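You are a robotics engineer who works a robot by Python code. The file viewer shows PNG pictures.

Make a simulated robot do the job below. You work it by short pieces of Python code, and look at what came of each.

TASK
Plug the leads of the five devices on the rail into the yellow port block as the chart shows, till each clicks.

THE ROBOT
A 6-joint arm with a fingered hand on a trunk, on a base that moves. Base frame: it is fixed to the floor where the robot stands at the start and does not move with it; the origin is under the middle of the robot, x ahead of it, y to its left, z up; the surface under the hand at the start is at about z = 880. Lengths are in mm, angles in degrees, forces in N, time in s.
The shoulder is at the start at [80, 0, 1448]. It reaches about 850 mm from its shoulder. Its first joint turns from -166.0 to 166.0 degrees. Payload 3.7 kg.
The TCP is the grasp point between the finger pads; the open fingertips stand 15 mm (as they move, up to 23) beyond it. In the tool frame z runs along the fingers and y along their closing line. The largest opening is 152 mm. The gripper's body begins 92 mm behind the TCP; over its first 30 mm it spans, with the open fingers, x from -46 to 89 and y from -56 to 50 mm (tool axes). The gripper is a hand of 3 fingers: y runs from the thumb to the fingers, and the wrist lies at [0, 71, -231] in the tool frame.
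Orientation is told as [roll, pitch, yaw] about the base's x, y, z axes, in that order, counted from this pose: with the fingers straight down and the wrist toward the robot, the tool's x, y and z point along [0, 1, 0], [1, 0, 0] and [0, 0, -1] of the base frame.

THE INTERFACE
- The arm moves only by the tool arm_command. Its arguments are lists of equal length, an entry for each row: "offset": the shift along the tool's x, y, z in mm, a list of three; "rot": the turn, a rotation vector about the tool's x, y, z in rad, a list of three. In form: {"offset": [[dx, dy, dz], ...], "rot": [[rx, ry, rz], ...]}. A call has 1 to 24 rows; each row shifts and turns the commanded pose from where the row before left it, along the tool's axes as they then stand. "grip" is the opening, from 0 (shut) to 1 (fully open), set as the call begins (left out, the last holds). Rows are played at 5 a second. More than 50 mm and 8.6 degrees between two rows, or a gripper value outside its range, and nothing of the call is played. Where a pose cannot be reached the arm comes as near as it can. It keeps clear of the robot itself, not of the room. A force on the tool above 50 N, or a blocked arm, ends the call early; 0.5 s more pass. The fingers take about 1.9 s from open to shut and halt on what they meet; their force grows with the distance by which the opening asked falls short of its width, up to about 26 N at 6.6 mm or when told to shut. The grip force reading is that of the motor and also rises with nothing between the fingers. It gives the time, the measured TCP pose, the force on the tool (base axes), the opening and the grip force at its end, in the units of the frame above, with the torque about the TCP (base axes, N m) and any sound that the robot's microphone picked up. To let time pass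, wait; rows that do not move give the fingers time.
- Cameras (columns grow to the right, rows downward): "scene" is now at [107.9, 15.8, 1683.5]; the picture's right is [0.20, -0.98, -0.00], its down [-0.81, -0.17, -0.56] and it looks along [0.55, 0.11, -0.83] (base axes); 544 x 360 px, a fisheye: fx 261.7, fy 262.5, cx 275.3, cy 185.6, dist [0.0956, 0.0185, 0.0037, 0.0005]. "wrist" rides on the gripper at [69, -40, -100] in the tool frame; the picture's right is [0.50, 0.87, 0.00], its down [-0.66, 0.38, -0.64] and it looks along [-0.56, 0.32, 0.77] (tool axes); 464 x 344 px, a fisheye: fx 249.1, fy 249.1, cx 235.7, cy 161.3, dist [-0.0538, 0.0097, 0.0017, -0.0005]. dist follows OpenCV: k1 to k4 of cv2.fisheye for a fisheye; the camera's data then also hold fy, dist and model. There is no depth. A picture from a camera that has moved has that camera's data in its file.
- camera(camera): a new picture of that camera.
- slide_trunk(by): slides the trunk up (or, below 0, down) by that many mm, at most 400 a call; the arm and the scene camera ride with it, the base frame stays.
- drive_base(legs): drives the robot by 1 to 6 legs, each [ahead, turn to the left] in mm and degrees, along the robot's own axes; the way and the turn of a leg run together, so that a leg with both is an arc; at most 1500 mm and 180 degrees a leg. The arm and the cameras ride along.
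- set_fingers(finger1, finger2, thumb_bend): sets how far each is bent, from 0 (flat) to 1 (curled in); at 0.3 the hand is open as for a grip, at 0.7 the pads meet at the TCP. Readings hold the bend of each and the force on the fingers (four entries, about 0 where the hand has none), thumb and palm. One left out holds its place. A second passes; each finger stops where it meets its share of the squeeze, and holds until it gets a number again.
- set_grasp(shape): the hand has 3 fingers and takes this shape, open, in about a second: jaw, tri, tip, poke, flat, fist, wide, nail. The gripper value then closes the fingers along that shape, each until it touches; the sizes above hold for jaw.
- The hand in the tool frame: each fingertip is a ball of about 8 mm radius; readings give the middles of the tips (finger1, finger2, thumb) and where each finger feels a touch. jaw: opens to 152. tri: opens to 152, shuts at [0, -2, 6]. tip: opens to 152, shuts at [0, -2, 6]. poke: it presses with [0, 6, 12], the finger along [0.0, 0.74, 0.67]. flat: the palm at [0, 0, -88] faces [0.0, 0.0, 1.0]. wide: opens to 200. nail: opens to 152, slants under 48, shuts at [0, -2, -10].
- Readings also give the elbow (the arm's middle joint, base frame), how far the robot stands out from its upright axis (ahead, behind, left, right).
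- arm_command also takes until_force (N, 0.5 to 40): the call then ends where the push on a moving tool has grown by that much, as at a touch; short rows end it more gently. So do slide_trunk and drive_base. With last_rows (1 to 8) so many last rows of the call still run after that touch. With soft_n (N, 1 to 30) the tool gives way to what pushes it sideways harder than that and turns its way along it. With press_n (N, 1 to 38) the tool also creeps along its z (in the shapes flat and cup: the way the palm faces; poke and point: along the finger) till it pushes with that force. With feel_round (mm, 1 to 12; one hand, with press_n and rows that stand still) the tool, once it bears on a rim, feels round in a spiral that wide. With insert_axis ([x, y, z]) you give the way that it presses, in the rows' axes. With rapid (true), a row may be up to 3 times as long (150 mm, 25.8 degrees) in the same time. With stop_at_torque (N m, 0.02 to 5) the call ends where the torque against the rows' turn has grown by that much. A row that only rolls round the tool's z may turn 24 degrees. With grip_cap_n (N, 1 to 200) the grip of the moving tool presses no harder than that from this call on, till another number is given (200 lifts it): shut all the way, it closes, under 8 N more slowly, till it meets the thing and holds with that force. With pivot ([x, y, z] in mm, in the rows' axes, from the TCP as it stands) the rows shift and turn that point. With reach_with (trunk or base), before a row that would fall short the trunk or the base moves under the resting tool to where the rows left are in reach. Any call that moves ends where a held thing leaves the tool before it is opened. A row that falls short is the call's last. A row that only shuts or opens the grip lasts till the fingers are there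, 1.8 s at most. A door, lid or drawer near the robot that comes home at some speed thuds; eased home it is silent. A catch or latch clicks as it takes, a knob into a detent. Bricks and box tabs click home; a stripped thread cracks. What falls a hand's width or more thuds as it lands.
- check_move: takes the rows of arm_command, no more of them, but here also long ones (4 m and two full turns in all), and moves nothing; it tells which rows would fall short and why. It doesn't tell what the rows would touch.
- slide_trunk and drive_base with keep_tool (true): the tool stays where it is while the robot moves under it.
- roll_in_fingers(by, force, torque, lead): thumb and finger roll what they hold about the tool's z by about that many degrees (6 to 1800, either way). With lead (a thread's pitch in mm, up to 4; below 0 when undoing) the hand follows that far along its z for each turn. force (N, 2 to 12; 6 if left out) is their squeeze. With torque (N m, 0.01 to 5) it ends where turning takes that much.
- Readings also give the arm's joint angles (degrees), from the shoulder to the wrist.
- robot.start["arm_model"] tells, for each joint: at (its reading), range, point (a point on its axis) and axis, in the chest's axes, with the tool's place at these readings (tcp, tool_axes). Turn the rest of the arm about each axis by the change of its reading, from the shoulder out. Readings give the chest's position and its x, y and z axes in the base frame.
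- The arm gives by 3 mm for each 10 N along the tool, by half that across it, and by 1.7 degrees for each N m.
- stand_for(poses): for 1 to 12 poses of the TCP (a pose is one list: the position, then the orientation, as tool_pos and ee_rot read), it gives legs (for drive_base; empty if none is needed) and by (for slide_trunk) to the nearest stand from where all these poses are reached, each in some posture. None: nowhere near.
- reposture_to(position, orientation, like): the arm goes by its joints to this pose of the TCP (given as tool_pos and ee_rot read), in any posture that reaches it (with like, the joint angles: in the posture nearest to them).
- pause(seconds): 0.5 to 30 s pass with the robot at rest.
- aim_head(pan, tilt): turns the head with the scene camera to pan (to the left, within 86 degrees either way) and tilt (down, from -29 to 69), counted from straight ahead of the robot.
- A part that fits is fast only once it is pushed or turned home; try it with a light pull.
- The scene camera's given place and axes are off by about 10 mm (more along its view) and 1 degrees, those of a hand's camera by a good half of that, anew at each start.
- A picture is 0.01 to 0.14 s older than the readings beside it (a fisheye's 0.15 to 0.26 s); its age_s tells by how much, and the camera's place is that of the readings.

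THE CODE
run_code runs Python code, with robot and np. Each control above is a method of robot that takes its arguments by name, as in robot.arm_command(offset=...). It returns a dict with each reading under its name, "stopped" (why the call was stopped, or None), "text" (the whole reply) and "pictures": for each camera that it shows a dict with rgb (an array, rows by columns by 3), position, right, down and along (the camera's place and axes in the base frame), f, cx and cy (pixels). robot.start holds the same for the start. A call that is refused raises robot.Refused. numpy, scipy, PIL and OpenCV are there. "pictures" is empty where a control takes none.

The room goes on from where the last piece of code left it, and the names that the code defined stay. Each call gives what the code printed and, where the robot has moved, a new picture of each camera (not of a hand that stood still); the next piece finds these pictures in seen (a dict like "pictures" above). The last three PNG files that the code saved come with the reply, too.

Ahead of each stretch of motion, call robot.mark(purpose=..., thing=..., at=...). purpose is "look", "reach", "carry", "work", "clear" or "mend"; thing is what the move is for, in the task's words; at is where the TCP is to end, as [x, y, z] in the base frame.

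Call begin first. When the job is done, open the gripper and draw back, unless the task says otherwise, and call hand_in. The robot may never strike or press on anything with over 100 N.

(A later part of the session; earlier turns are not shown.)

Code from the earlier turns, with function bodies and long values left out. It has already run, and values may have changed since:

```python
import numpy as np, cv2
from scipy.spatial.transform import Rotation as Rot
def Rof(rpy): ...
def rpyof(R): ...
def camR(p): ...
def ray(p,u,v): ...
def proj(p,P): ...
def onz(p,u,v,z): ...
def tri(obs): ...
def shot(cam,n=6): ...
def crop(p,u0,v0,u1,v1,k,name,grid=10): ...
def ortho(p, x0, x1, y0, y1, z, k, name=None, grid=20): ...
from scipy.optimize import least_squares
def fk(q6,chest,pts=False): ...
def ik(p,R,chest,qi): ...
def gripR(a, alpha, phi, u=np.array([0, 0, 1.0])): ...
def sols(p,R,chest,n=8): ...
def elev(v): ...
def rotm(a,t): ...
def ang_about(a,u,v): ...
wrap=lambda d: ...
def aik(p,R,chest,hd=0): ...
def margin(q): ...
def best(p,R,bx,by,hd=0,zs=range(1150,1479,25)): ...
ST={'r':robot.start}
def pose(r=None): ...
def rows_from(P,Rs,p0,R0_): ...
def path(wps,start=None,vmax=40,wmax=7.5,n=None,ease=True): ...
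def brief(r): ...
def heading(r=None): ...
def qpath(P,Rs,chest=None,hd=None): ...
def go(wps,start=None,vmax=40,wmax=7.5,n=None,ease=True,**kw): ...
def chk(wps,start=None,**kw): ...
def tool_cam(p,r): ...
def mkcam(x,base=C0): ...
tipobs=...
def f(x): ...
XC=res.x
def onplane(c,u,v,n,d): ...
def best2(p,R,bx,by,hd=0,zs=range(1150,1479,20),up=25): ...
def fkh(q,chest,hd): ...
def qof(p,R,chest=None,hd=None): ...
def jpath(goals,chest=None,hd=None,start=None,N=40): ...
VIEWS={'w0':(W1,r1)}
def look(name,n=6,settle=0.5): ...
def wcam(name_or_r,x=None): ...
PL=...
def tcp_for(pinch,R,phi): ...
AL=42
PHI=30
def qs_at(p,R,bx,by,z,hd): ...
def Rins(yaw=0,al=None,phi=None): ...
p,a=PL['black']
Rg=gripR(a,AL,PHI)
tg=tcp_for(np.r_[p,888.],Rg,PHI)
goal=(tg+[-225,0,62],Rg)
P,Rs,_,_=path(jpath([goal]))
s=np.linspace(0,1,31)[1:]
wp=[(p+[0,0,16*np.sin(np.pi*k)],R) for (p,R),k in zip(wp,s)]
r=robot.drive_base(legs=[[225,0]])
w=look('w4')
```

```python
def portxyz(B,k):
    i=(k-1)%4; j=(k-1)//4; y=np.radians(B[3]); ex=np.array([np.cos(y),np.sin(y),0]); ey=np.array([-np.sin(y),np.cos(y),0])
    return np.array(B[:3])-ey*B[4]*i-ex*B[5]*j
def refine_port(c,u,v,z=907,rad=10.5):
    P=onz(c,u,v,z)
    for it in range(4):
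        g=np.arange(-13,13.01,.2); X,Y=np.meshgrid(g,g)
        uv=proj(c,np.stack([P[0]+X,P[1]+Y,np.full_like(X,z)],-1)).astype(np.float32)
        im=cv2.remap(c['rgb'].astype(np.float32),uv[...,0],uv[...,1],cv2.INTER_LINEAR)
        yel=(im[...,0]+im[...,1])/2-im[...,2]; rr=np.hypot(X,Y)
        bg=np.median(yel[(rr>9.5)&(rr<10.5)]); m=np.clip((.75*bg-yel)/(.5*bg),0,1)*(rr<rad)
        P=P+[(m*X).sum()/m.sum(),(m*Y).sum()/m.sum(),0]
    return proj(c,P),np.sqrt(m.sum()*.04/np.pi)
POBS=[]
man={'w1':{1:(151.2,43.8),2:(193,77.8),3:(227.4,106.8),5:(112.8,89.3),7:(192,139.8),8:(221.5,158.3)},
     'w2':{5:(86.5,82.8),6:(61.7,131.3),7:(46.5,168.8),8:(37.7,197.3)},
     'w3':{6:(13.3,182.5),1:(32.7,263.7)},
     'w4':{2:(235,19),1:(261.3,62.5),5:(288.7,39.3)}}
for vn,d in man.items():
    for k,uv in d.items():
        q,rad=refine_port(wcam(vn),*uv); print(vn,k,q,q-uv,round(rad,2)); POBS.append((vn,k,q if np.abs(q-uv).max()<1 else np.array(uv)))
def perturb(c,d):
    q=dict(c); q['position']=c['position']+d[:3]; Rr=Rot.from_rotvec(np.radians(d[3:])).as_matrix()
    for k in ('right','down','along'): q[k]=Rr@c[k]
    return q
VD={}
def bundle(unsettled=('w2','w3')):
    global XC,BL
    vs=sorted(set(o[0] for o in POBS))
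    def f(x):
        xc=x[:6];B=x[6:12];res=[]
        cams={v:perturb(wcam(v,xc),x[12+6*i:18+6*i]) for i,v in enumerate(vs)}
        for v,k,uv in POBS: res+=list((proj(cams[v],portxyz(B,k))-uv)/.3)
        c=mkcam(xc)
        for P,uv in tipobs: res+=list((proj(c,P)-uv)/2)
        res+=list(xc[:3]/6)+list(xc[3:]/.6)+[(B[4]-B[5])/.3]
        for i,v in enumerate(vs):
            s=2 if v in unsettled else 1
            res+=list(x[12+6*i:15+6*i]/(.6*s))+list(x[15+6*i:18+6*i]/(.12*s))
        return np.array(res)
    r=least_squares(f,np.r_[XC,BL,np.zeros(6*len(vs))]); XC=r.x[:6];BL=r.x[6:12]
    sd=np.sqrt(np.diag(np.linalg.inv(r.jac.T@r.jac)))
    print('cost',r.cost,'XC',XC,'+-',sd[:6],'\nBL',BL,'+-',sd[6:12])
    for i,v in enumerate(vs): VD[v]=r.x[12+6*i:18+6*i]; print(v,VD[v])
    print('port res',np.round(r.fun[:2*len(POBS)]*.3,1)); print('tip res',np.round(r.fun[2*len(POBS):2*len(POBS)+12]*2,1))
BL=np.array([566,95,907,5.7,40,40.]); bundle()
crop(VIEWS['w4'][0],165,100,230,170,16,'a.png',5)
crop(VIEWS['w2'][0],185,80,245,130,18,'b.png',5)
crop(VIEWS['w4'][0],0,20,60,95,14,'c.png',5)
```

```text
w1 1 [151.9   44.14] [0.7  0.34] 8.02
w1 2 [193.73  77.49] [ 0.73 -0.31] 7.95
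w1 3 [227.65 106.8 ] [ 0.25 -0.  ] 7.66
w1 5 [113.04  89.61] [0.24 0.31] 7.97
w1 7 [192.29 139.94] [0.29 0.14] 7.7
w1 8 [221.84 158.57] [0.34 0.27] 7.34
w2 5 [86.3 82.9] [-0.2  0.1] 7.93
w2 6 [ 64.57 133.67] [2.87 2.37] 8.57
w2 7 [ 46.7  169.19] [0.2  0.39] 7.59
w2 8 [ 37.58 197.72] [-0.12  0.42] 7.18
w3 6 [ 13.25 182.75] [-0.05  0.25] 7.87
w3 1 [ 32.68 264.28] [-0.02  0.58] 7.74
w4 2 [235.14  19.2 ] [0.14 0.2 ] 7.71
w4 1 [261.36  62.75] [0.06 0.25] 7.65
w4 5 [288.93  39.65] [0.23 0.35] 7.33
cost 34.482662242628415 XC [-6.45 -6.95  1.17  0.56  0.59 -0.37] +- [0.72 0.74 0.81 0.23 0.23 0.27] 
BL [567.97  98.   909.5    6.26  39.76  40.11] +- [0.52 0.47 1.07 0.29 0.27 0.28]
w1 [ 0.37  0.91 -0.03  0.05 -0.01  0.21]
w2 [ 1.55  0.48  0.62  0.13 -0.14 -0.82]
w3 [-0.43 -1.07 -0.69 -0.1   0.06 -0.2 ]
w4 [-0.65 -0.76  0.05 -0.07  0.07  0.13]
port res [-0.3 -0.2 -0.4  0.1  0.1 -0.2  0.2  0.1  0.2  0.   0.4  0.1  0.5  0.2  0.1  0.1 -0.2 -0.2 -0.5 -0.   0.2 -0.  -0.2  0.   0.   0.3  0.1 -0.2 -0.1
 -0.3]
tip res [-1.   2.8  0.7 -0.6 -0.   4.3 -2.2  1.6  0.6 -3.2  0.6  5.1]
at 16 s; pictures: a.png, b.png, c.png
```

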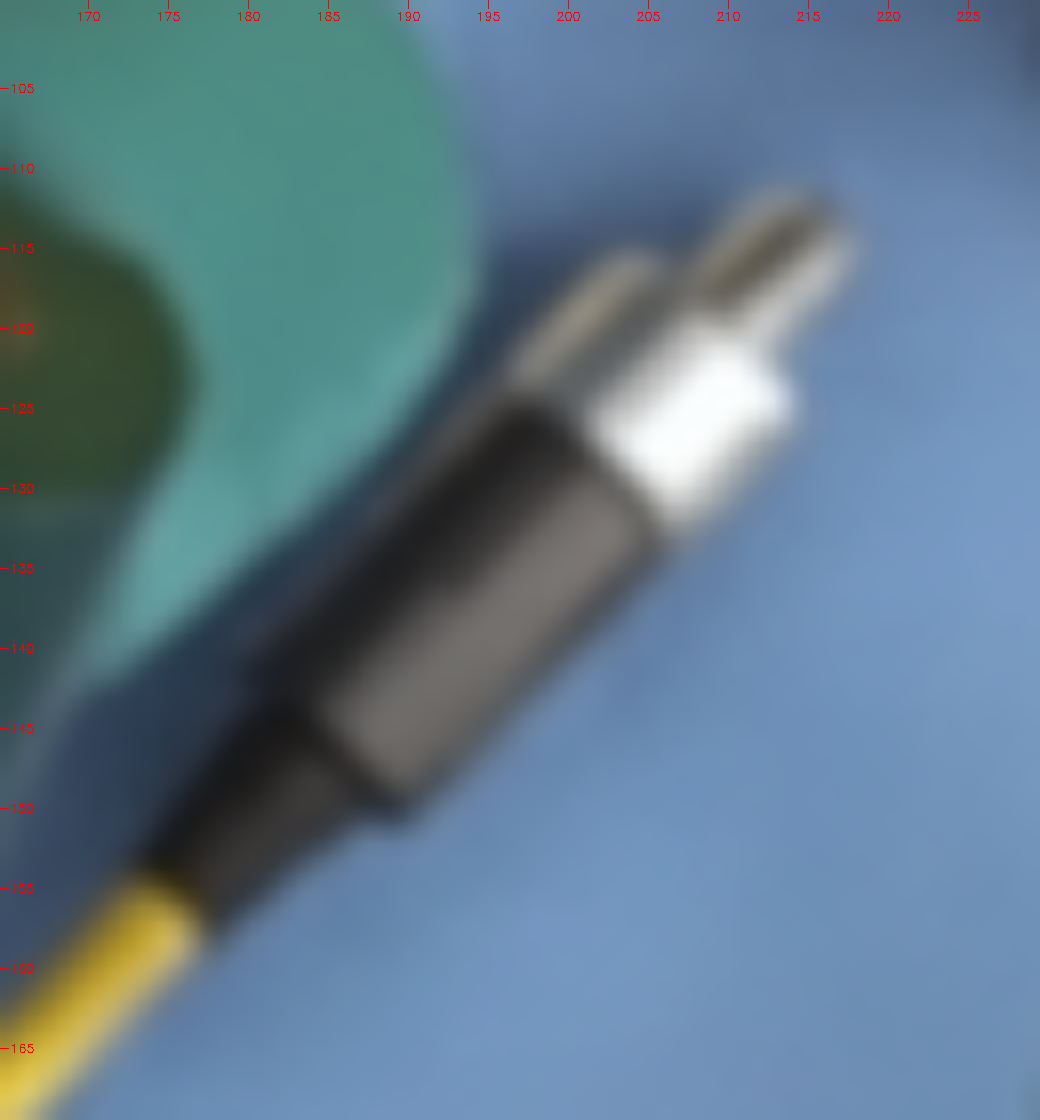

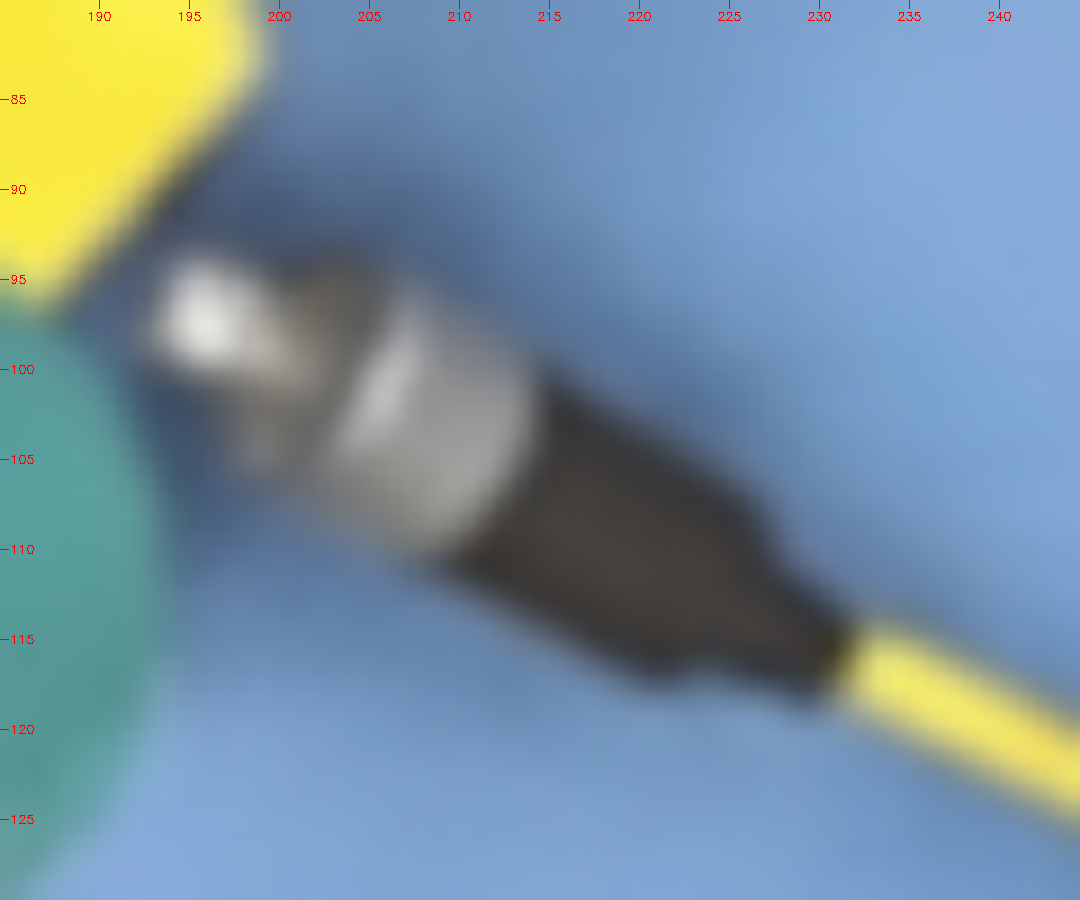

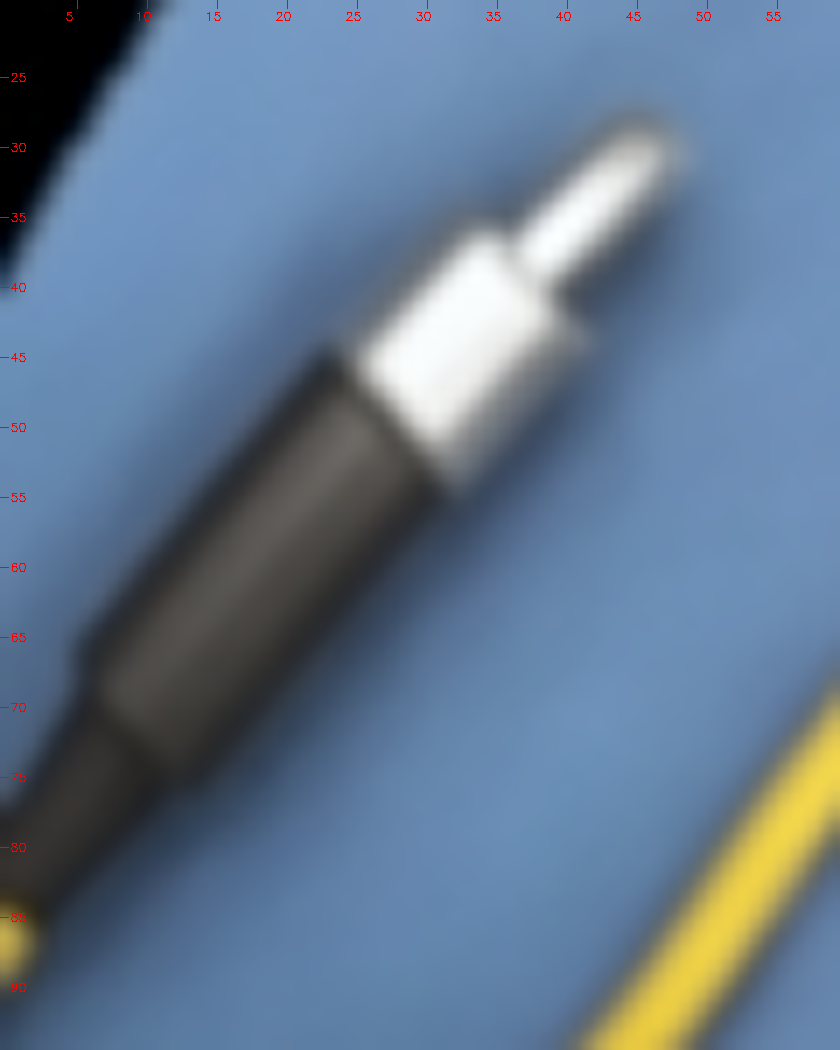

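```python
def vcam(v): return perturb(wcam(v),VD.get(v,np.zeros(6)))
f4=[(175.3,157),(184.8,146.5),(201.8,128.5),(209,120),(216,113)]
f2=[(231.3,116.3),(223.5,112),(211.3,105.2),(203,100.3),(194.7,96.5)]
for a,b in zip(f4,f2): print(tri([(vcam('w4'),*a),(vcam('w2'),*b)]))
print('blue')
f4b=[(0.5,84.5),(9.5,71.5),(27,49),(37.3,38.8),(47,28.7)]
f1b=[(352.2,19.3),(346.3,25.8),(335.7,35.7),(329.8,41.2),(323.5,47)]
for a,b in zip(f4b,f1b): print(tri([(vcam('w4'),*a),(vcam('w1'),*b)]))
print('ear screw',tri([(vcam('w1'),83.3,21.5),(vcam('w2'),156,21)]))
print('ear corner',tri([(vcam('w1'),64.7,28),(vcam('w2'),152.5,-1)]), tri([(vcam('w1'),84,0.5),(vcam('w2'),179,18)]))
ortho(vcam('w4'),600,680,90,150,885,13,'a.png',5)
```

```text
(array([657.9 , 126.62, 883.85]), [array([0.3, 1.3]), array([-1. ,  0.2])])
(array([647.15, 124.95, 883.86]), [array([0.3, 1.1]), array([-0.9,  0.2])])
(array([628.97, 122.31, 886.03]), [array([0.4, 2.1]), array([-1.9,  0.5])])
(array([619.82, 120.83, 885.  ]), [array([0.4, 2. ]), array([-1.8,  0.5])])
(array([611.42, 119.36, 884.93]), [array([0.2, 1.3]), array([-1.2,  0.4])])
blue
(array([730.36,   1.09, 886.48]), [array([0. , 0.4]), array([-0. ,  0.2])])
(array([720.12,  -1.4 , 886.75]), [array([ 0.1, -0.1]), array([ 0. , -0.1])])
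(array([702.7 ,  -4.83, 887.15]), [array([-0.1,  0.8]), array([-0. ,  0.5])])
(array([693.38,  -5.83, 887.83]), [array([-0. ,  0.6]), array([0. , 0.4])])
(array([684.54,  -7.95, 887.09]), [array([-0. ,  0.4]), array([0. , 0.3])])
ear screw (array([542.71, 143.28, 884.84]), [array([-0.1, -0.1]), array([-0. ,  0.1])])
ear corner (array([529.82, 151.8 , 882.97]), [array([-0.2, -0.2]), array([-0.2,  0.2])]) (array([553.32, 154.69, 882.7 ]), [array([-0.1, -0.1]), array([-0. ,  0.1])])
at 16 s; pictures: a.png
```

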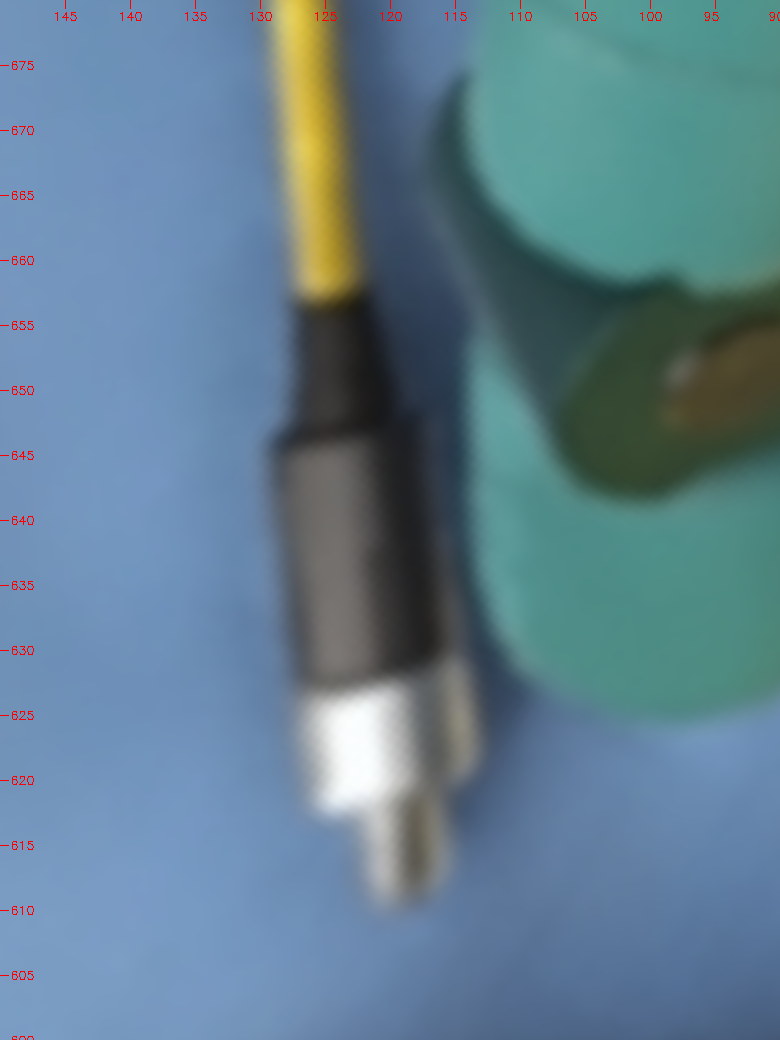

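```python
AL=44
def fingers(f1=None,f2=None,th=None,wait=0):
    kw={k:v for k,v in dict(finger1=f1,finger2=f2,thumb_bend=th).items() if v is not None}
    r=robot.set_fingers(**kw); ST['r']=r
    if wait: r=robot.pause(seconds=wait); ST['r']=r
    brief(r); return r
def trunk(by,**kw):
    r=robot.slide_trunk(by=by,**kw); ST['r']=r; brief(r); return r
robot.mark(purpose='reach',thing='plug of the encoder lead',at=[642,123,898])
fingers(.69,.635,.635)
trunk(-44)
w=look('w5'); brief(ST['r'])
crop(w,150,70,330,220,7,'a.png',10)
ortho(wcam('w5'),600,680,90,150,886,13,'b.png',5)
```

```text
t 17.2 stop None pos [640.1, 120.8, 958.4] rpy [37.9, -19.4, 118.5] F [-0.3, -0.3, -0.4] T [0.0, 0.01, -0.02]
   q [-22.7, 40.7, 0.0, 37.4, -27.9, -104.8, -116.1] chest [223.0, 0.9, 1478.8] bend [0.69, 0.63, 0.63] ff [0.1, 0.0, 0.1, 0.0, 0.1, 0.0] tips [[8.8, 5.2, 6.9], [-18.5, 10.4, 6.9], [0.6, -21.6, 5.9]]
   extra {'mean force': [0.2, -0.21, 0.17]}
t 18.4 stop None pos [640.3, 120.1, 915.0] rpy [37.9, -19.4, 118.5] F [0.8, -0.3, 0.1] T [0.01, -0.03, 0.01]
   q [-22.7, 40.8, 0.0, 37.2, -27.9, -104.7, -116.0] chest [223.1, 0.5, 1434.1] bend [0.69, 0.63, 0.63] ff [0.1, 0.0, 0.0, 0.0, 0.0, 0.1] tips [[8.8, 5.2, 6.9], [-18.5, 10.4, 6.9], [0.6, -21.6, 5.9]]
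t 18.9 stop None pos [640.6, 120.2, 914.7] rpy [37.9, -19.4, 118.5] F [-0.8, -0.6, -0.6] T [-0.02, 0.0, 0.01]
   q [-22.7, 40.8, 0.0, 37.1, -27.9, -104.7, -116.0] chest [223.4, 0.6, 1434.1] bend [0.69, 0.63, 0.63] ff [0.0, 0.1, 0.0, 0.0, 0.1, 0.0] tips [[8.8, 5.2, 6.9], [-18.5, 10.4, 6.9], [0.6, -21.6, 5.9]]
   extra {'mean force': [-0.12, -0.2, -0.04]}
at 19 s; pictures: scene, wrist, a.png, b.png
```

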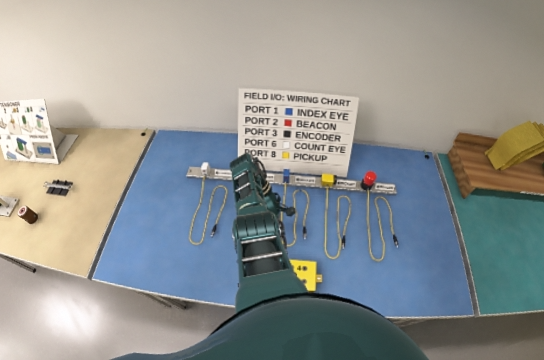

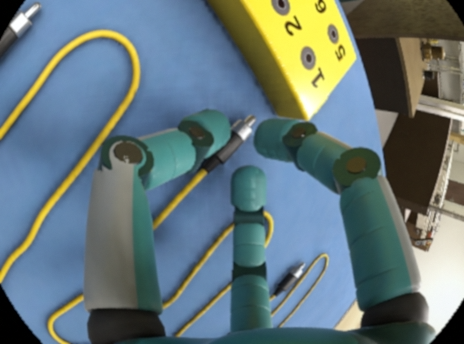

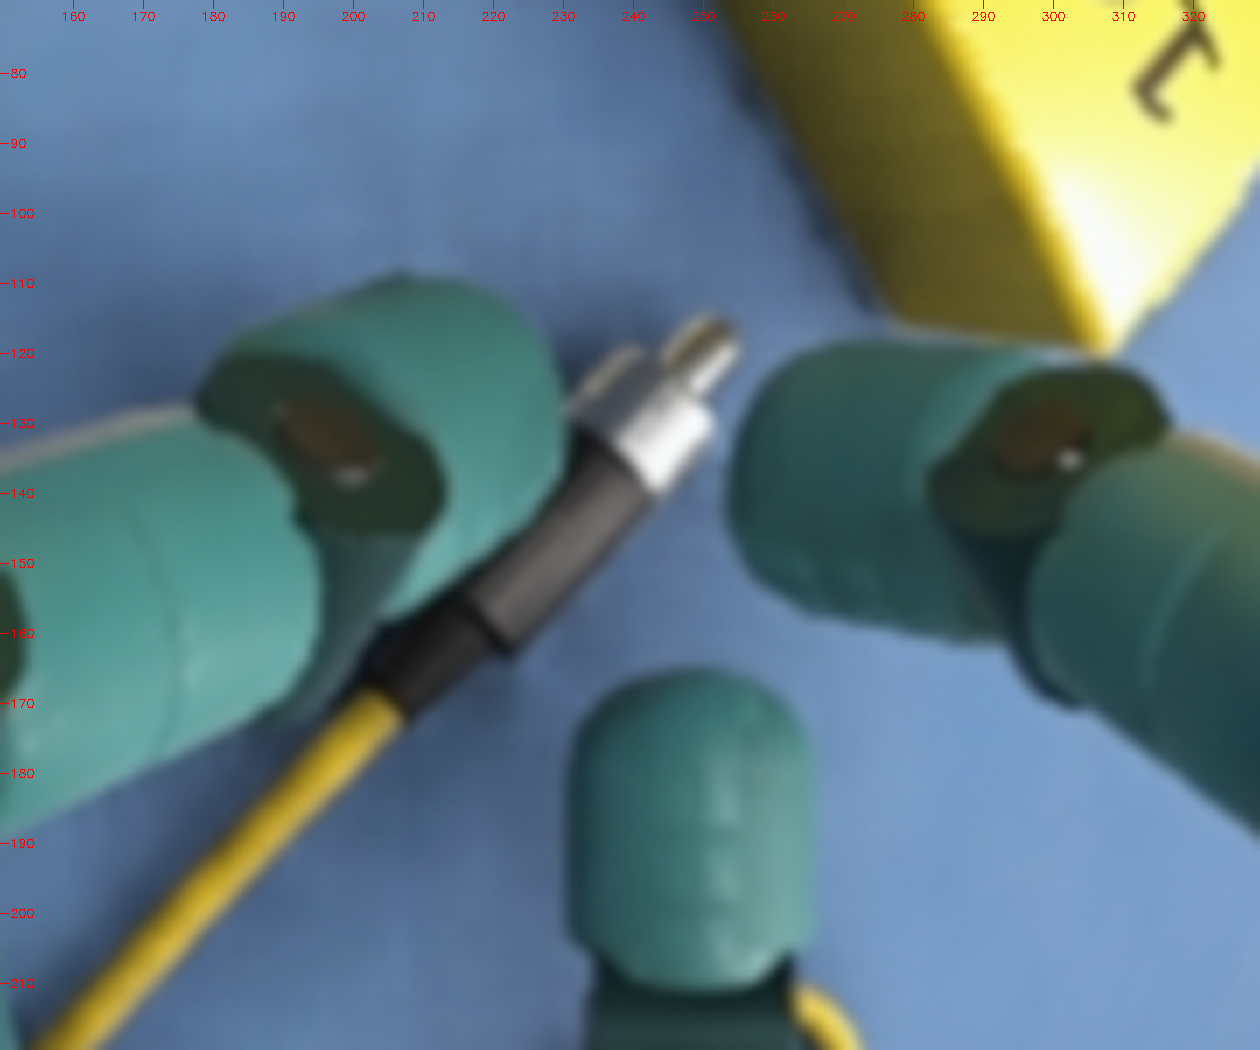

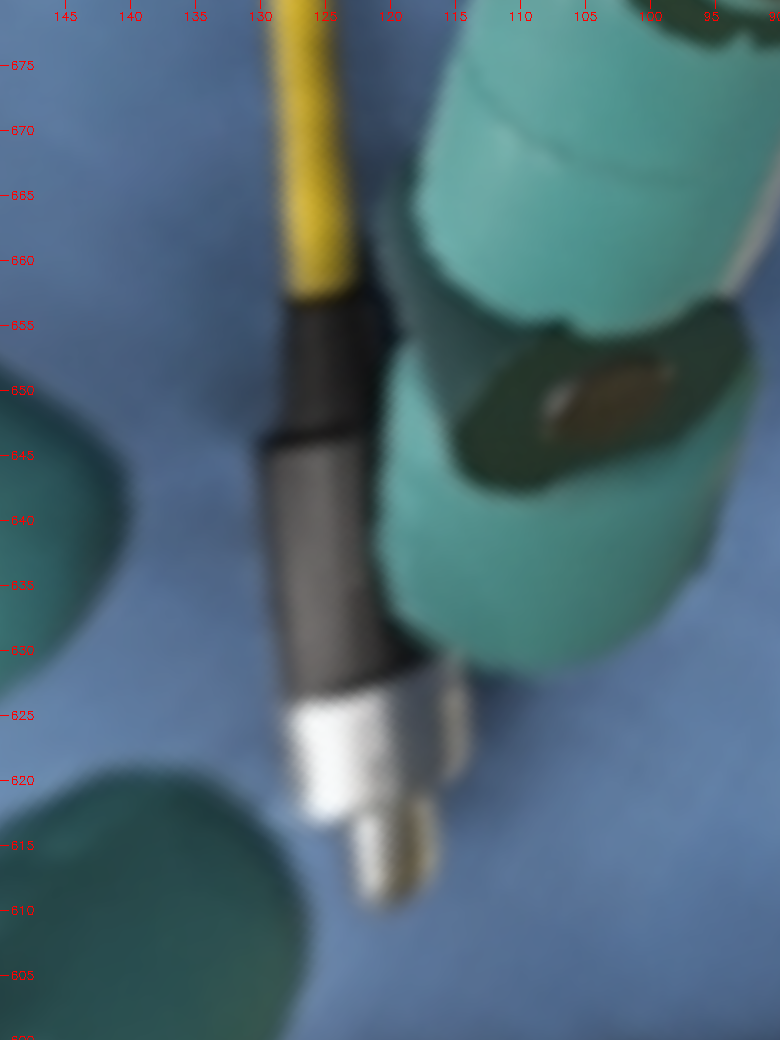

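```python
def tipsw(r=None):
    r=r or ST['r']; p,R=pose(r); return np.array([p+R@t for t in np.array(r['fingertips'])])
a=np.array([619-647,120.7-124.7,0]);a/=np.linalg.norm(a)
Rg=gripR(a,AL,PHI); tg=tcp_for([643.3,124.1,888.5],Rg,PHI); print(tg,qof(tg,Rg))
r=go([(tg+[0,0,9],Rg)],n=3,ease=False)
r=go([(tg+[0,0,-2],Rg)],n=8,ease=False,until_force=4)
print(tipsw()); print(r['text'])
w=look('w6',settle=0)
crop(w,170,90,310,220,8,'a.png',10)
```

```text
[642.43 123.98 898.39] None
t 20.0 stop None pos [642.6, 122.8, 907.8] rpy [39.7, -20.1, 120.9] F [-0.6, -0.4, -0.2] T [-0.01, -0.06, 0.04]
   q [-23.6, 50.6, 0.0, 13.5, -27.3, -93.1, -112.3] chest [223.2, 0.5, 1434.4] bend [0.69, 0.63, 0.63] ff [0.0, 0.1, 0.1, 0.0, 0.1, 0.0] tips [[8.8, 5.2, 6.9], [-18.5, 10.4, 6.9], [0.6, -21.6, 5.9]]
   extra {"joints allow a turn about the tool's z of": [0.0, 0.0]}
t 20.8 stop None pos [640.5, 123.3, 905.6] rpy [39.8, -20.1, 120.9] F [-0.7, 0.2, -1.1] T [0.03, -0.01, 0.02]
   q [-23.6, 48.6, 0.0, 17.5, -27.4, -94.9, -113.1] chest [223.4, 0.7, 1433.6] bend [0.69, 0.63, 0.63] ff [0.0, 0.1, 0.0, 0.0, 0.1, 0.0] tips [[8.8, 5.2, 6.9], [-18.5, 10.4, 6.9], [0.6, -21.6, 5.9]]
   extra {'out of reach, approached as far as the arm can': 'row 3 (row 3: the arm is stretched; short by 4.0 mm and 0.0 degrees)', "joints allow a turn about the tool's z of": [0.0, -60.0]}
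[[628.46 121.65 907.7 ]
 [640.86 141.77 893.07]
 [646.55 104.94 894.28]]
time_s: 20.8
tool_pos: [640.5, 123.3, 905.6]
ee_rot: [39.8, -20.1, 120.9]
wrist_force: [-0.7, 0.2, -1.1]
torque: [0.03, -0.01, 0.02]
opening: 13.4
finger_force: 0.0
shape: fingers
bend: [0.69, 0.63, 0.63]
finger forces: [0.0, 0.1, 0.0, 0.0, 0.1, 0.0]
fingertips: [[8.8, 5.2, 6.9], [-18.5, 10.4, 6.9], [0.6, -21.6, 5.9]]
joint angles: [-23.6, 48.6, 0.0, 17.5, -27.4, -94.9, -113.1]
elbow: [556.8, 112.6, 1234.1]
out of reach, approached as far as the arm can: row 3 (row 3: the arm is stretched; short by 4.0 mm and 0.0 degrees)
joints allow a turn about the tool's z of: [0.0, -60.0]
trunk travel left (down, up): [-794.0, 46.0]
robot x, y, heading: [221.7, 1.7, 0.1]
stands out: [598.0, 268.0, 304.0, 304.0]
chest position: [223.4, 0.7, 1433.6]
chest axes: [[1.0, 0.002, 0.0], [-0.002, 1.0, -0.0001], [0.0, 0.0001, 1.0]]
head pan, tilt: [11.5, 56.0]
at 21 s; pictures: scene, wrist, a.png
```

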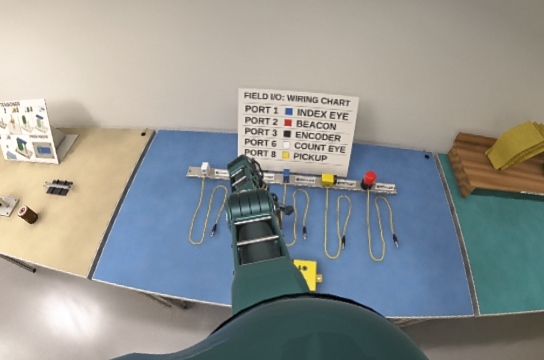

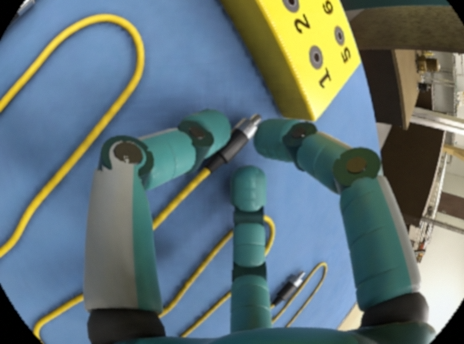

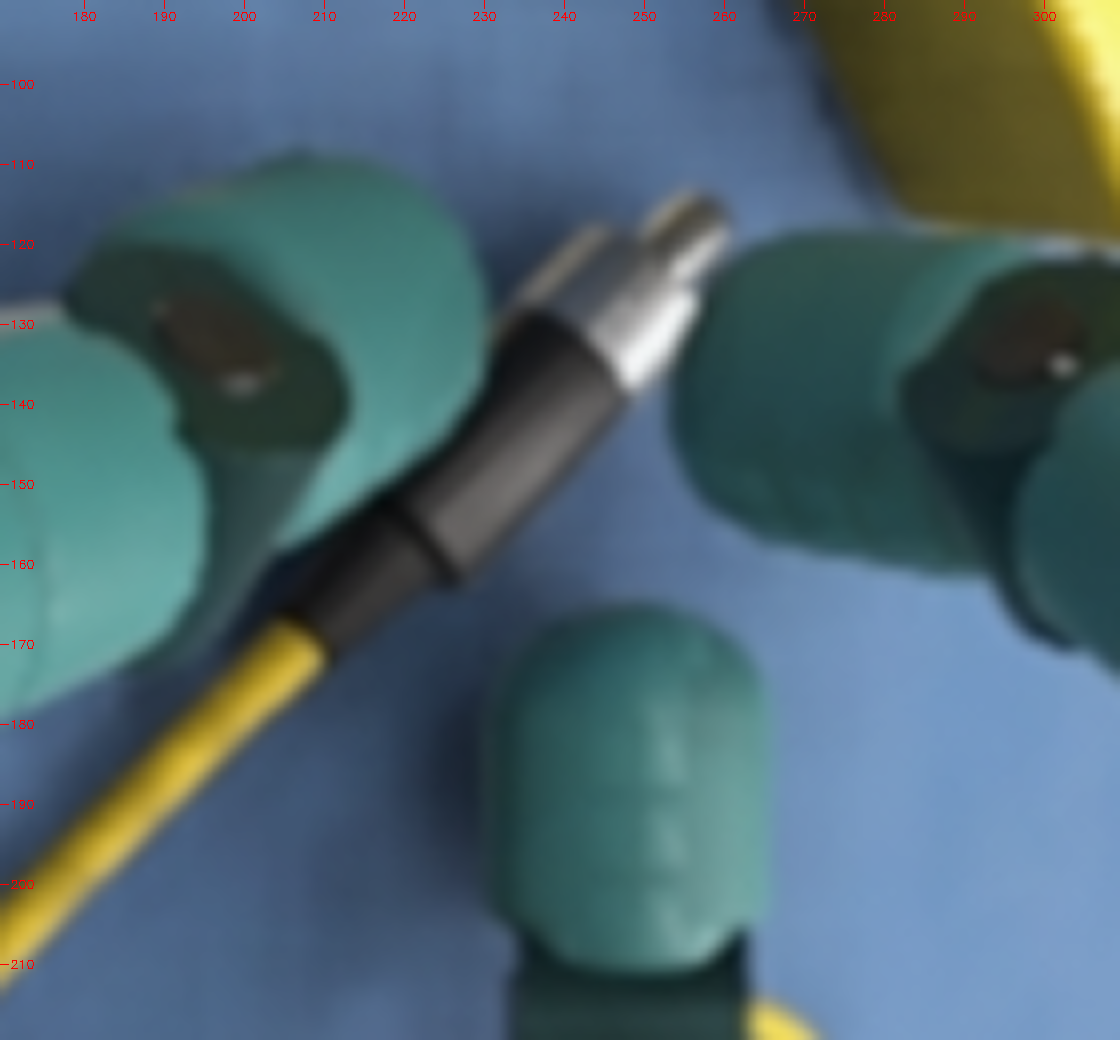

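```python
for z in (1400,1408,1415): print(z,qs_at(tg,Rg,223.4,.6,z,.1))
r=trunk(-26,keep_tool=True); print(tipsw())
```

```text
1400 (array([ -24.,   42.,   37.,  -28., -107., -120.]), 8)
1408 (array([ -24.,   43.,   33.,  -28., -104., -118.]), 11)
1415 (array([ -24.,   45.,   28.,  -28., -101., -117.]), 14)
t 22.0 stop None pos [639.0, 122.8, 906.8] rpy [39.8, -20.1, 120.9] F [0.1, 0.6, 0.3] T [-0.01, 0.02, 0.03]
   q [-23.5, 41.6, 0.0, 38.3, -28.7, -107.1, -119.8] chest [222.1, -0.2, 1410.5] bend [0.69, 0.63, 0.63] ff [0.0, 0.1, 0.0, 0.1, 0.0, 0.1] tips [[8.8, 5.2, 6.9], [-18.5, 10.4, 6.9], [0.6, -21.6, 5.9]]
[[626.96 121.15 908.9 ]
 [639.36 141.27 894.27]
 [645.05 104.44 895.48]]
at 22 s; pictures: scene, wrist
```

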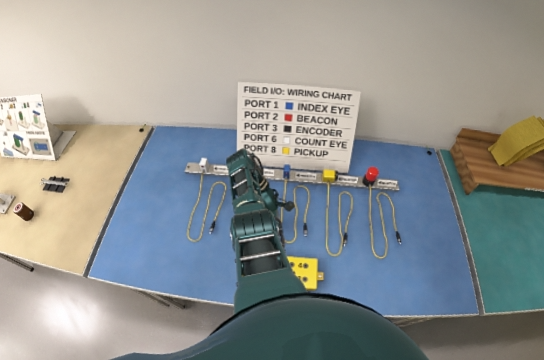

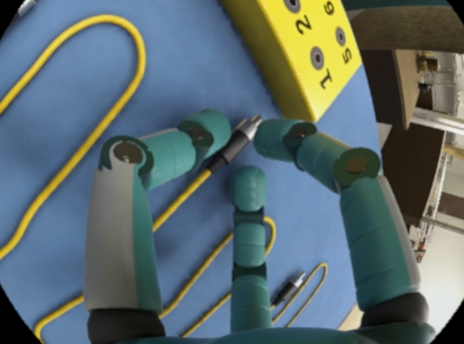

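```python
def go_ok(wps,start=None,minm=1.0,**kw):
    P,Rs,_,_=path(wps,start,kw.get('vmax',40),kw.get('wmax',7.5),kw.get('n'),kw.get('ease',True))
    for p,R in zip(P,Rs):
        q=qof(p,R); assert q is not None and margin(q)>minm and q[2]>16, (p,q)
    return go(wps,start,**kw)
r=go_ok([(tg+[0,0,4],Rg),(tg+[0,0,-2.5],Rg)],n=9,ease=False,until_force=4)
print(tipsw()); print(r['text'])
w=look('w6',settle=0)
crop(w,170,90,310,220,8,'a.png',10)
ortho(wcam('w6'),600,680,90,150,886,13,'b.png',5)
```

```text
t 23.8 stop stopped in row 7: the force on the tool changed by as much as was asked; the commanded pose now lies on the row's line, as far along as the tool got pos [643.2, 124.0, 901.6] rpy [39.7, -20.6, 120.7] F [-0.8, 1.3, 1.4] T [0.0, -0.03, -0.03]
   q [-23.3, 43.7, 0.0, 33.1, -27.9, -104.2, -118.5] chest [221.8, -0.1, 1410.5] bend [0.69, 0.63, 0.63] ff [0.0, 0.1, 0.1, 0.0, 2.0, 0.1] tips [[8.8, 5.2, 6.9], [-18.5, 10.4, 6.9], [-0.1, -21.0, 5.8]]
   extra {'touch': [None, None, [-5.7, -23.2, 16.1]], "joints allow a turn about the tool's z of": [0.0, -60.0], 'stopped in row 7': "the force on the tool changed by as much as was asked; the commanded pose now lies on the row's line, as far along as the tool got"}
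[[631.16 122.38 903.72]
 [643.6  142.57 889.23]
 [649.3  106.61 889.97]]
time_s: 23.8
tool_pos: [643.2, 124.0, 901.6]
ee_rot: [39.7, -20.6, 120.7]
wrist_force: [-0.8, 1.3, 1.4]
torque: [0.0, -0.03, -0.03]
opening: 13.4
finger_force: 0.5
shape: fingers
bend: [0.69, 0.63, 0.63]
finger forces: [0.0, 0.1, 0.1, 0.0, 2.0, 0.1]
fingertips: [[8.8, 5.2, 6.9], [-18.5, 10.4, 6.9], [-0.1, -21.0, 5.8]]
touch: [-, -, [-5.7, -23.2, 16.1]]
joint angles: [-23.3, 43.7, 0.0, 33.1, -27.9, -104.2, -118.5]
elbow: [541.9, 103.2, 1189.6]
joints allow a turn about the tool's z of: [0.0, -60.0]
trunk travel left (down, up): [-770.0, 70.0]
robot x, y, heading: [221.7, 1.7, 0.1]
stands out: [602.0, 268.0, 304.0, 304.0]
chest position: [221.8, -0.1, 1410.5]
chest axes: [[1.0, 0.0021, 0.0002], [-0.0021, 1.0, -0.0001], [-0.0002, 0.0001, 1.0]]
head pan, tilt: [11.5, 56.0]
stopped in row 7: the force on the tool changed by as much as was asked; the commanded pose now lies on the row's line, as far along as the tool got
at 24 s; pictures: scene, wrist, a.png, b.png
```

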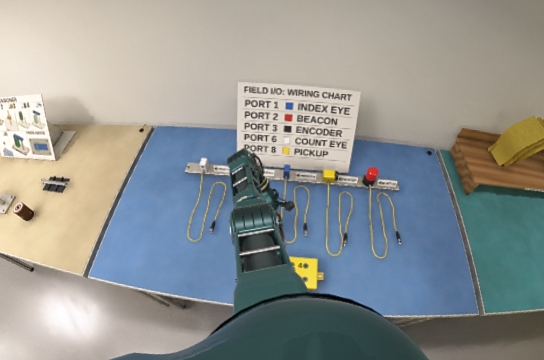

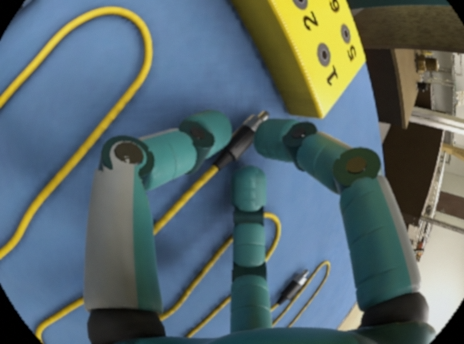

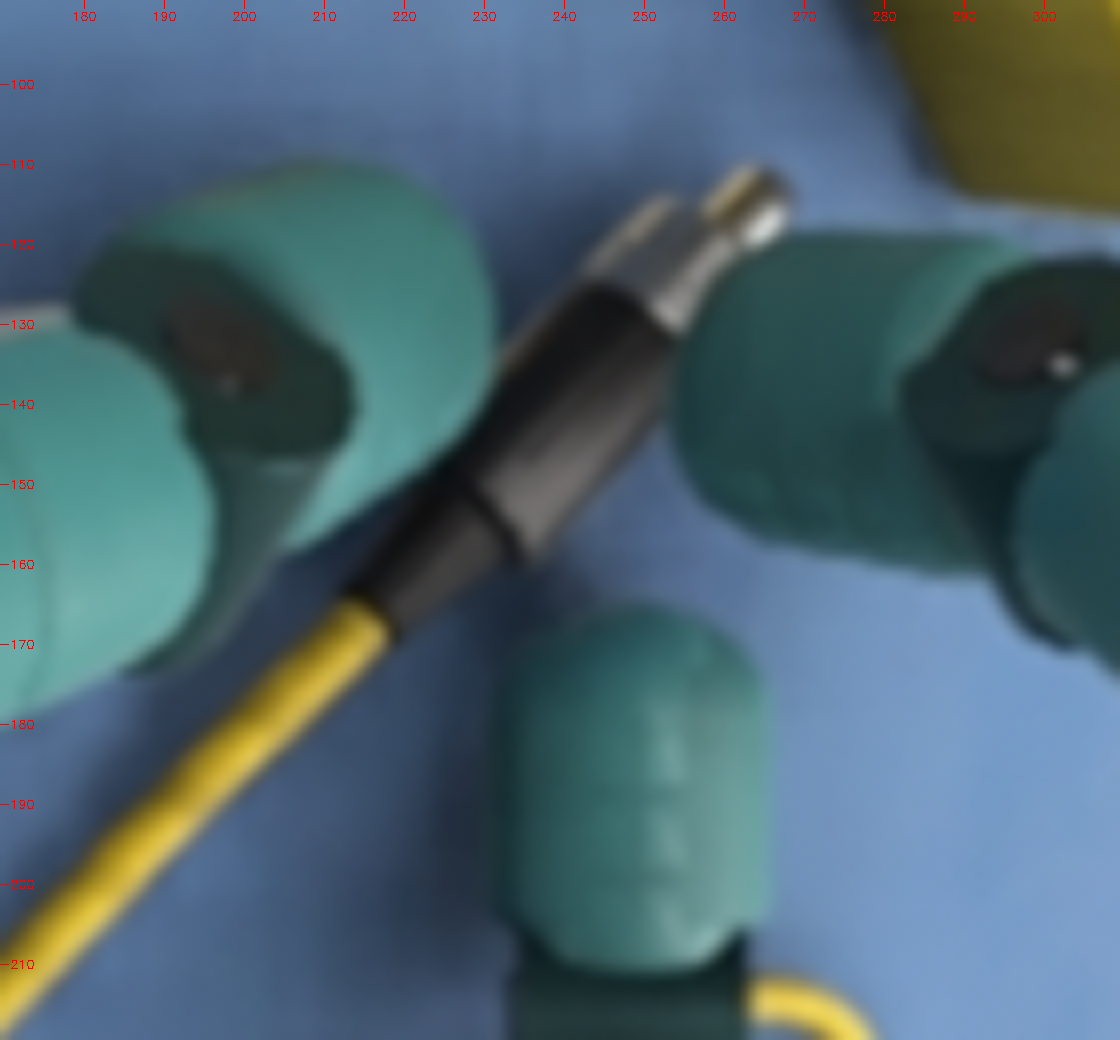

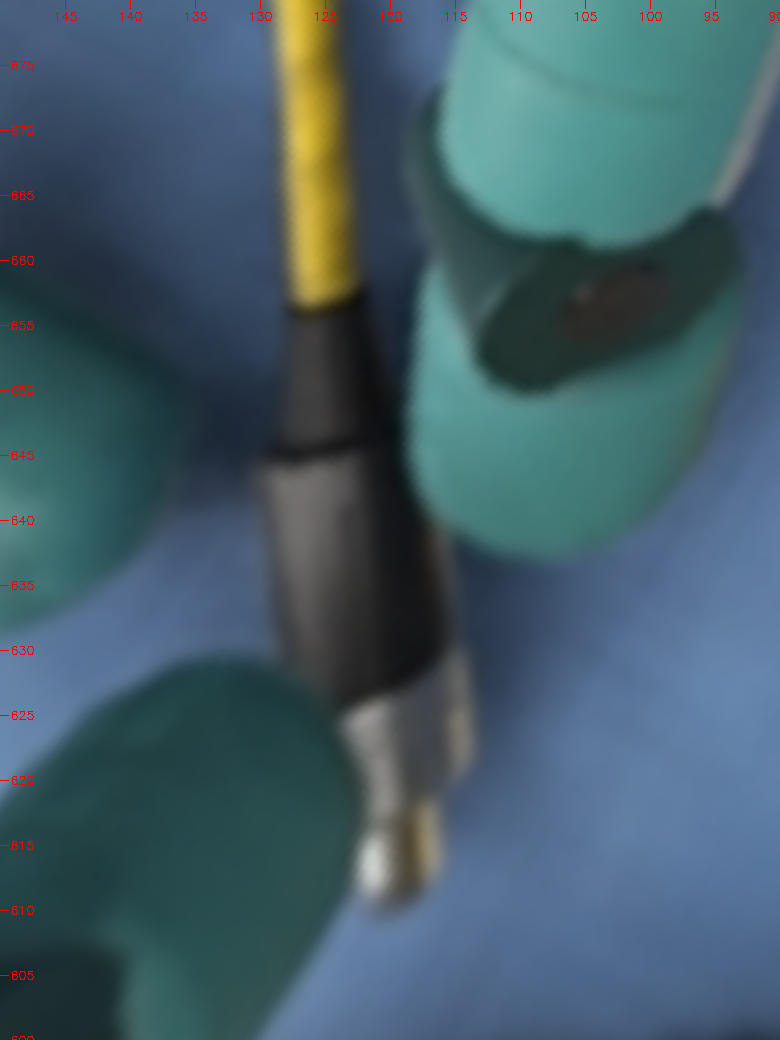

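```python
def nudge(d,n=1,extra=0,**kw):
    p,R=pose(); off=[(R.T@np.array(d,float)/n).tolist()]*n+[[0,0,0]]*extra
    r=robot.arm_command(offset=off,rot=[[0,0,0]]*len(off),**kw); ST['r']=r; brief(r); return r
nudge([-1.2,-.2,-1.7],n=2)
r=fingers(None,.75,.75,wait=.5); print(tipsw()); print(r['text'])
w=look('w7',settle=0)
crop(w,170,90,310,220,8,'a.png',10)
```

```text
t 24.7 stop None pos [644.7, 121.9, 902.7] rpy [39.7, -20.3, 120.9] F [1.8, -2.5, 5.1] T [-0.15, -0.06, 0.01]
   q [-23.3, 44.0, 0.0, 32.5, -28.1, -103.9, -118.3] chest [222.4, -0.3, 1408.9] bend [0.69, 0.63, 0.64] ff [0.0, 0.1, 0.1, 0.0, 5.9, 0.0] tips [[8.8, 5.2, 6.9], [-18.5, 10.4, 6.9], [0.3, -19.9, 7.2]]
   extra {'touch': [None, None, [-5.7, -21.1, 16.0]], "joints allow a turn about the tool's z of": [0.0, -60.0]}
t 26.1 stop None pos [643.8, 124.6, 900.7] rpy [39.6, -20.5, 120.9] F [2.4, -0.6, 2.3] T [0.0, -0.02, 0.0]
   q [-23.4, 43.8, 0.0, 32.5, -27.8, -103.7, -118.3] chest [222.1, -0.2, 1409.3] bend [0.69, 0.69, 0.68] ff [0.0, 8.6, 0.0, 0.1, 8.8, 0.0] tips [[8.8, 5.2, 6.9], [-9.4, 5.3, 5.1], [0.1, -13.0, 6.2]]
   extra {'mean force': [1.56, 0.14, 2.03], 'touch': [None, [-10.5, -0.1, 11.4], [-4.1, -9.4, 9.1]]}
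[[631.76 122.95 902.8 ]
 [642.89 133.89 893.26]
 [645.75 113.5  891.73]]
time_s: 26.1
tool_pos: [643.8, 124.6, 900.7]
ee_rot: [39.6, -20.5, 120.9]
wrist_force: [2.4, -0.6, 2.3]
mean force: [1.56, 0.14, 2.03]
torque: [0.0, -0.02, 0.0]
opening: 4.8
finger_force: 8.5
shape: fingers
bend: [0.69, 0.69, 0.68]
finger forces: [0.0, 8.6, 0.0, 0.1, 8.8, 0.0]
fingertips: [[8.8, 5.2, 6.9], [-9.4, 5.3, 5.1], [0.1, -13.0, 6.2]]
touch: [-, [-10.5, -0.1, 11.4], [-4.1, -9.4, 9.1]]
joint angles: [-23.4, 43.8, 0.0, 32.5, -27.8, -103.7, -118.3]
elbow: [543.3, 104.3, 1190.0]
trunk travel left (down, up): [-770.0, 70.0]
robot x, y, heading: [221.7, 1.7, 0.1]
stands out: [602.0, 268.0, 304.0, 304.0]
chest position: [222.1, -0.2, 1409.3]
chest axes: [[1.0, 0.002, -0.0001], [-0.002, 1.0, 0.0], [0.0001, 0.0, 1.0]]
head pan, tilt: [11.5, 56.0]
at 26 s; pictures: scene, wrist, a.png
```

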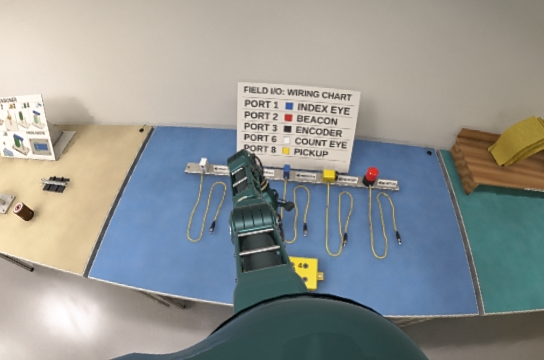

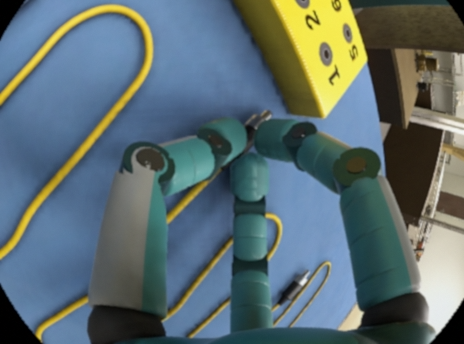

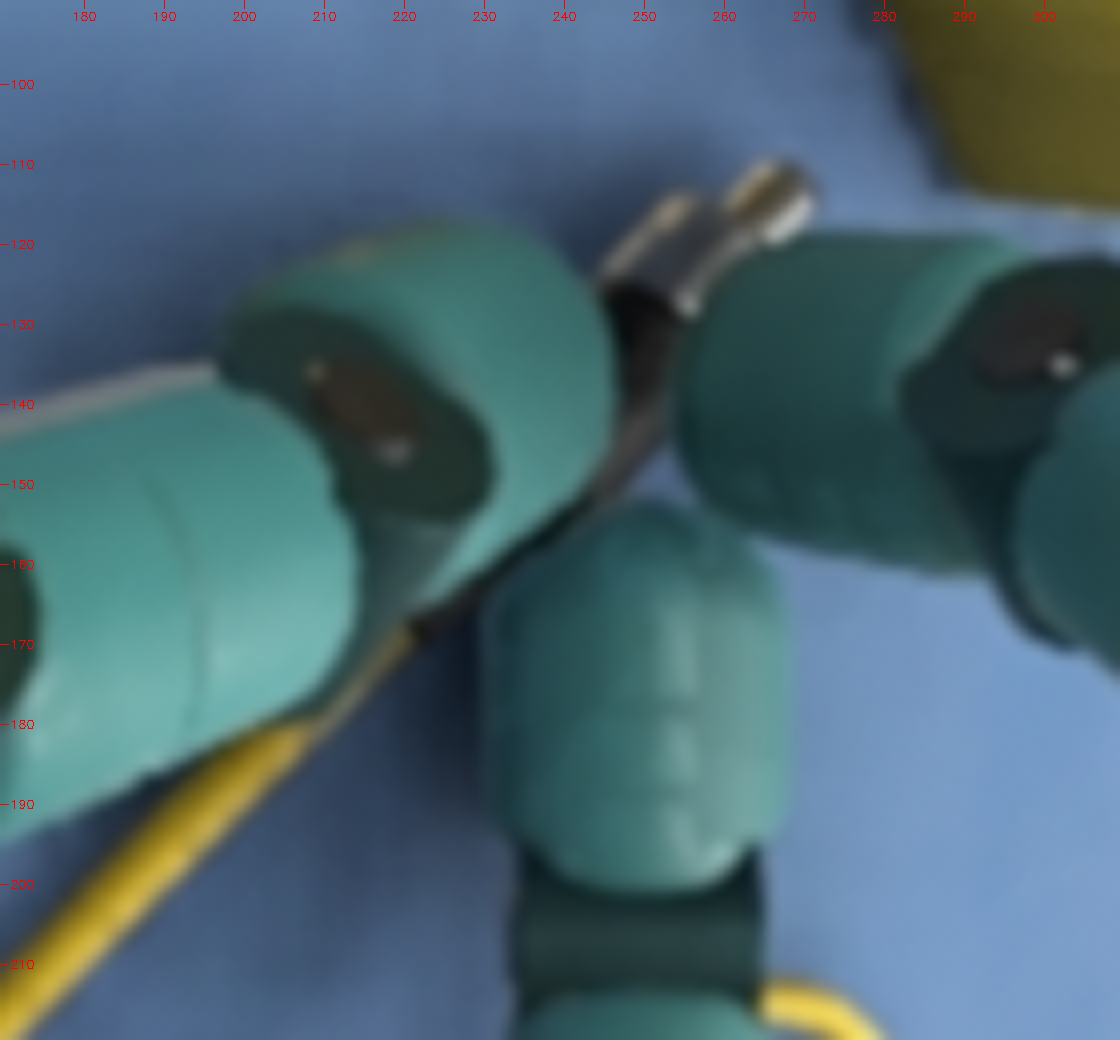

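```python
def touchw(r=None):
    r=r or ST['r']; p,R=pose(r); return [None if t is None else np.round(p+R@np.array(t),1) for t in r.get('touch',[])]
print(touchw())
robot.mark(purpose='mend',thing='plug of the encoder lead',at=[642,124,898])
r=fingers(None,.65,.65)
nudge([-1.2,0,-4],n=8,until_force=8); print(tipsw(),touchw())
w=look('w7',settle=0)
crop(w,170,90,310,220,8,'a.png',10)
```

```text
[None, array([641.8, 129.6, 886.2]), array([644.3, 118.6, 888.4])]
t 27.4 stop None pos [642.9, 124.1, 900.6] rpy [39.6, -20.5, 120.9] F [0.3, -0.1, -0.1] T [-0.01, -0.01, -0.02]
   q [-23.4, 43.8, 0.0, 32.5, -27.9, -103.7, -118.2] chest [221.9, -0.1, 1409.2] bend [0.69, 0.65, 0.7] ff [0.1, 0.3, 0.0, 0.1, 0.3, 0.0] tips [[8.8, 5.2, 6.9], [-16.0, 9.1, 4.8], [-0.1, -10.7, 8.4]]
   extra {'mean force': [0.61, 0.03, 1.78], 'touch': [None, [-13.9, 3.6, 7.4], [-5.3, -4.6, 8.6]]}
t 28.0 stop stopped in row 1: the held thing left the tool; the commanded pose is now the measured one pos [642.6, 123.6, 901.3] rpy [39.6, -20.5, 120.9] F [0.8, -0.1, 3.4] T [-0.06, -0.02, 0.03]
   q [-23.4, 43.8, 0.0, 32.5, -27.9, -103.8, -118.3] chest [221.8, -0.3, 1409.1] bend [0.69, 0.65, 0.62] ff [0.1, 0.0, 0.0, 0.0, 3.5, 0.0] tips [[8.8, 5.2, 6.9], [-16.0, 9.1, 4.8], [-0.4, -21.1, 3.3]]
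   extra {'touch': [None, None, [-5.1, -22.0, 14.2]], "joints allow a turn about the tool's z of": [0.0, -60.0], 'stopped in row 1': 'the held thing left the tool; the commanded pose is now the measured one'}
[[630.56 121.95 903.4 ]
 [643.68 139.85 891.47]
 [650.71 106.56 891.29]] [None, None, array([646.2, 107.6, 880.3])]
at 28 s; pictures: scene, wrist, a.png
```

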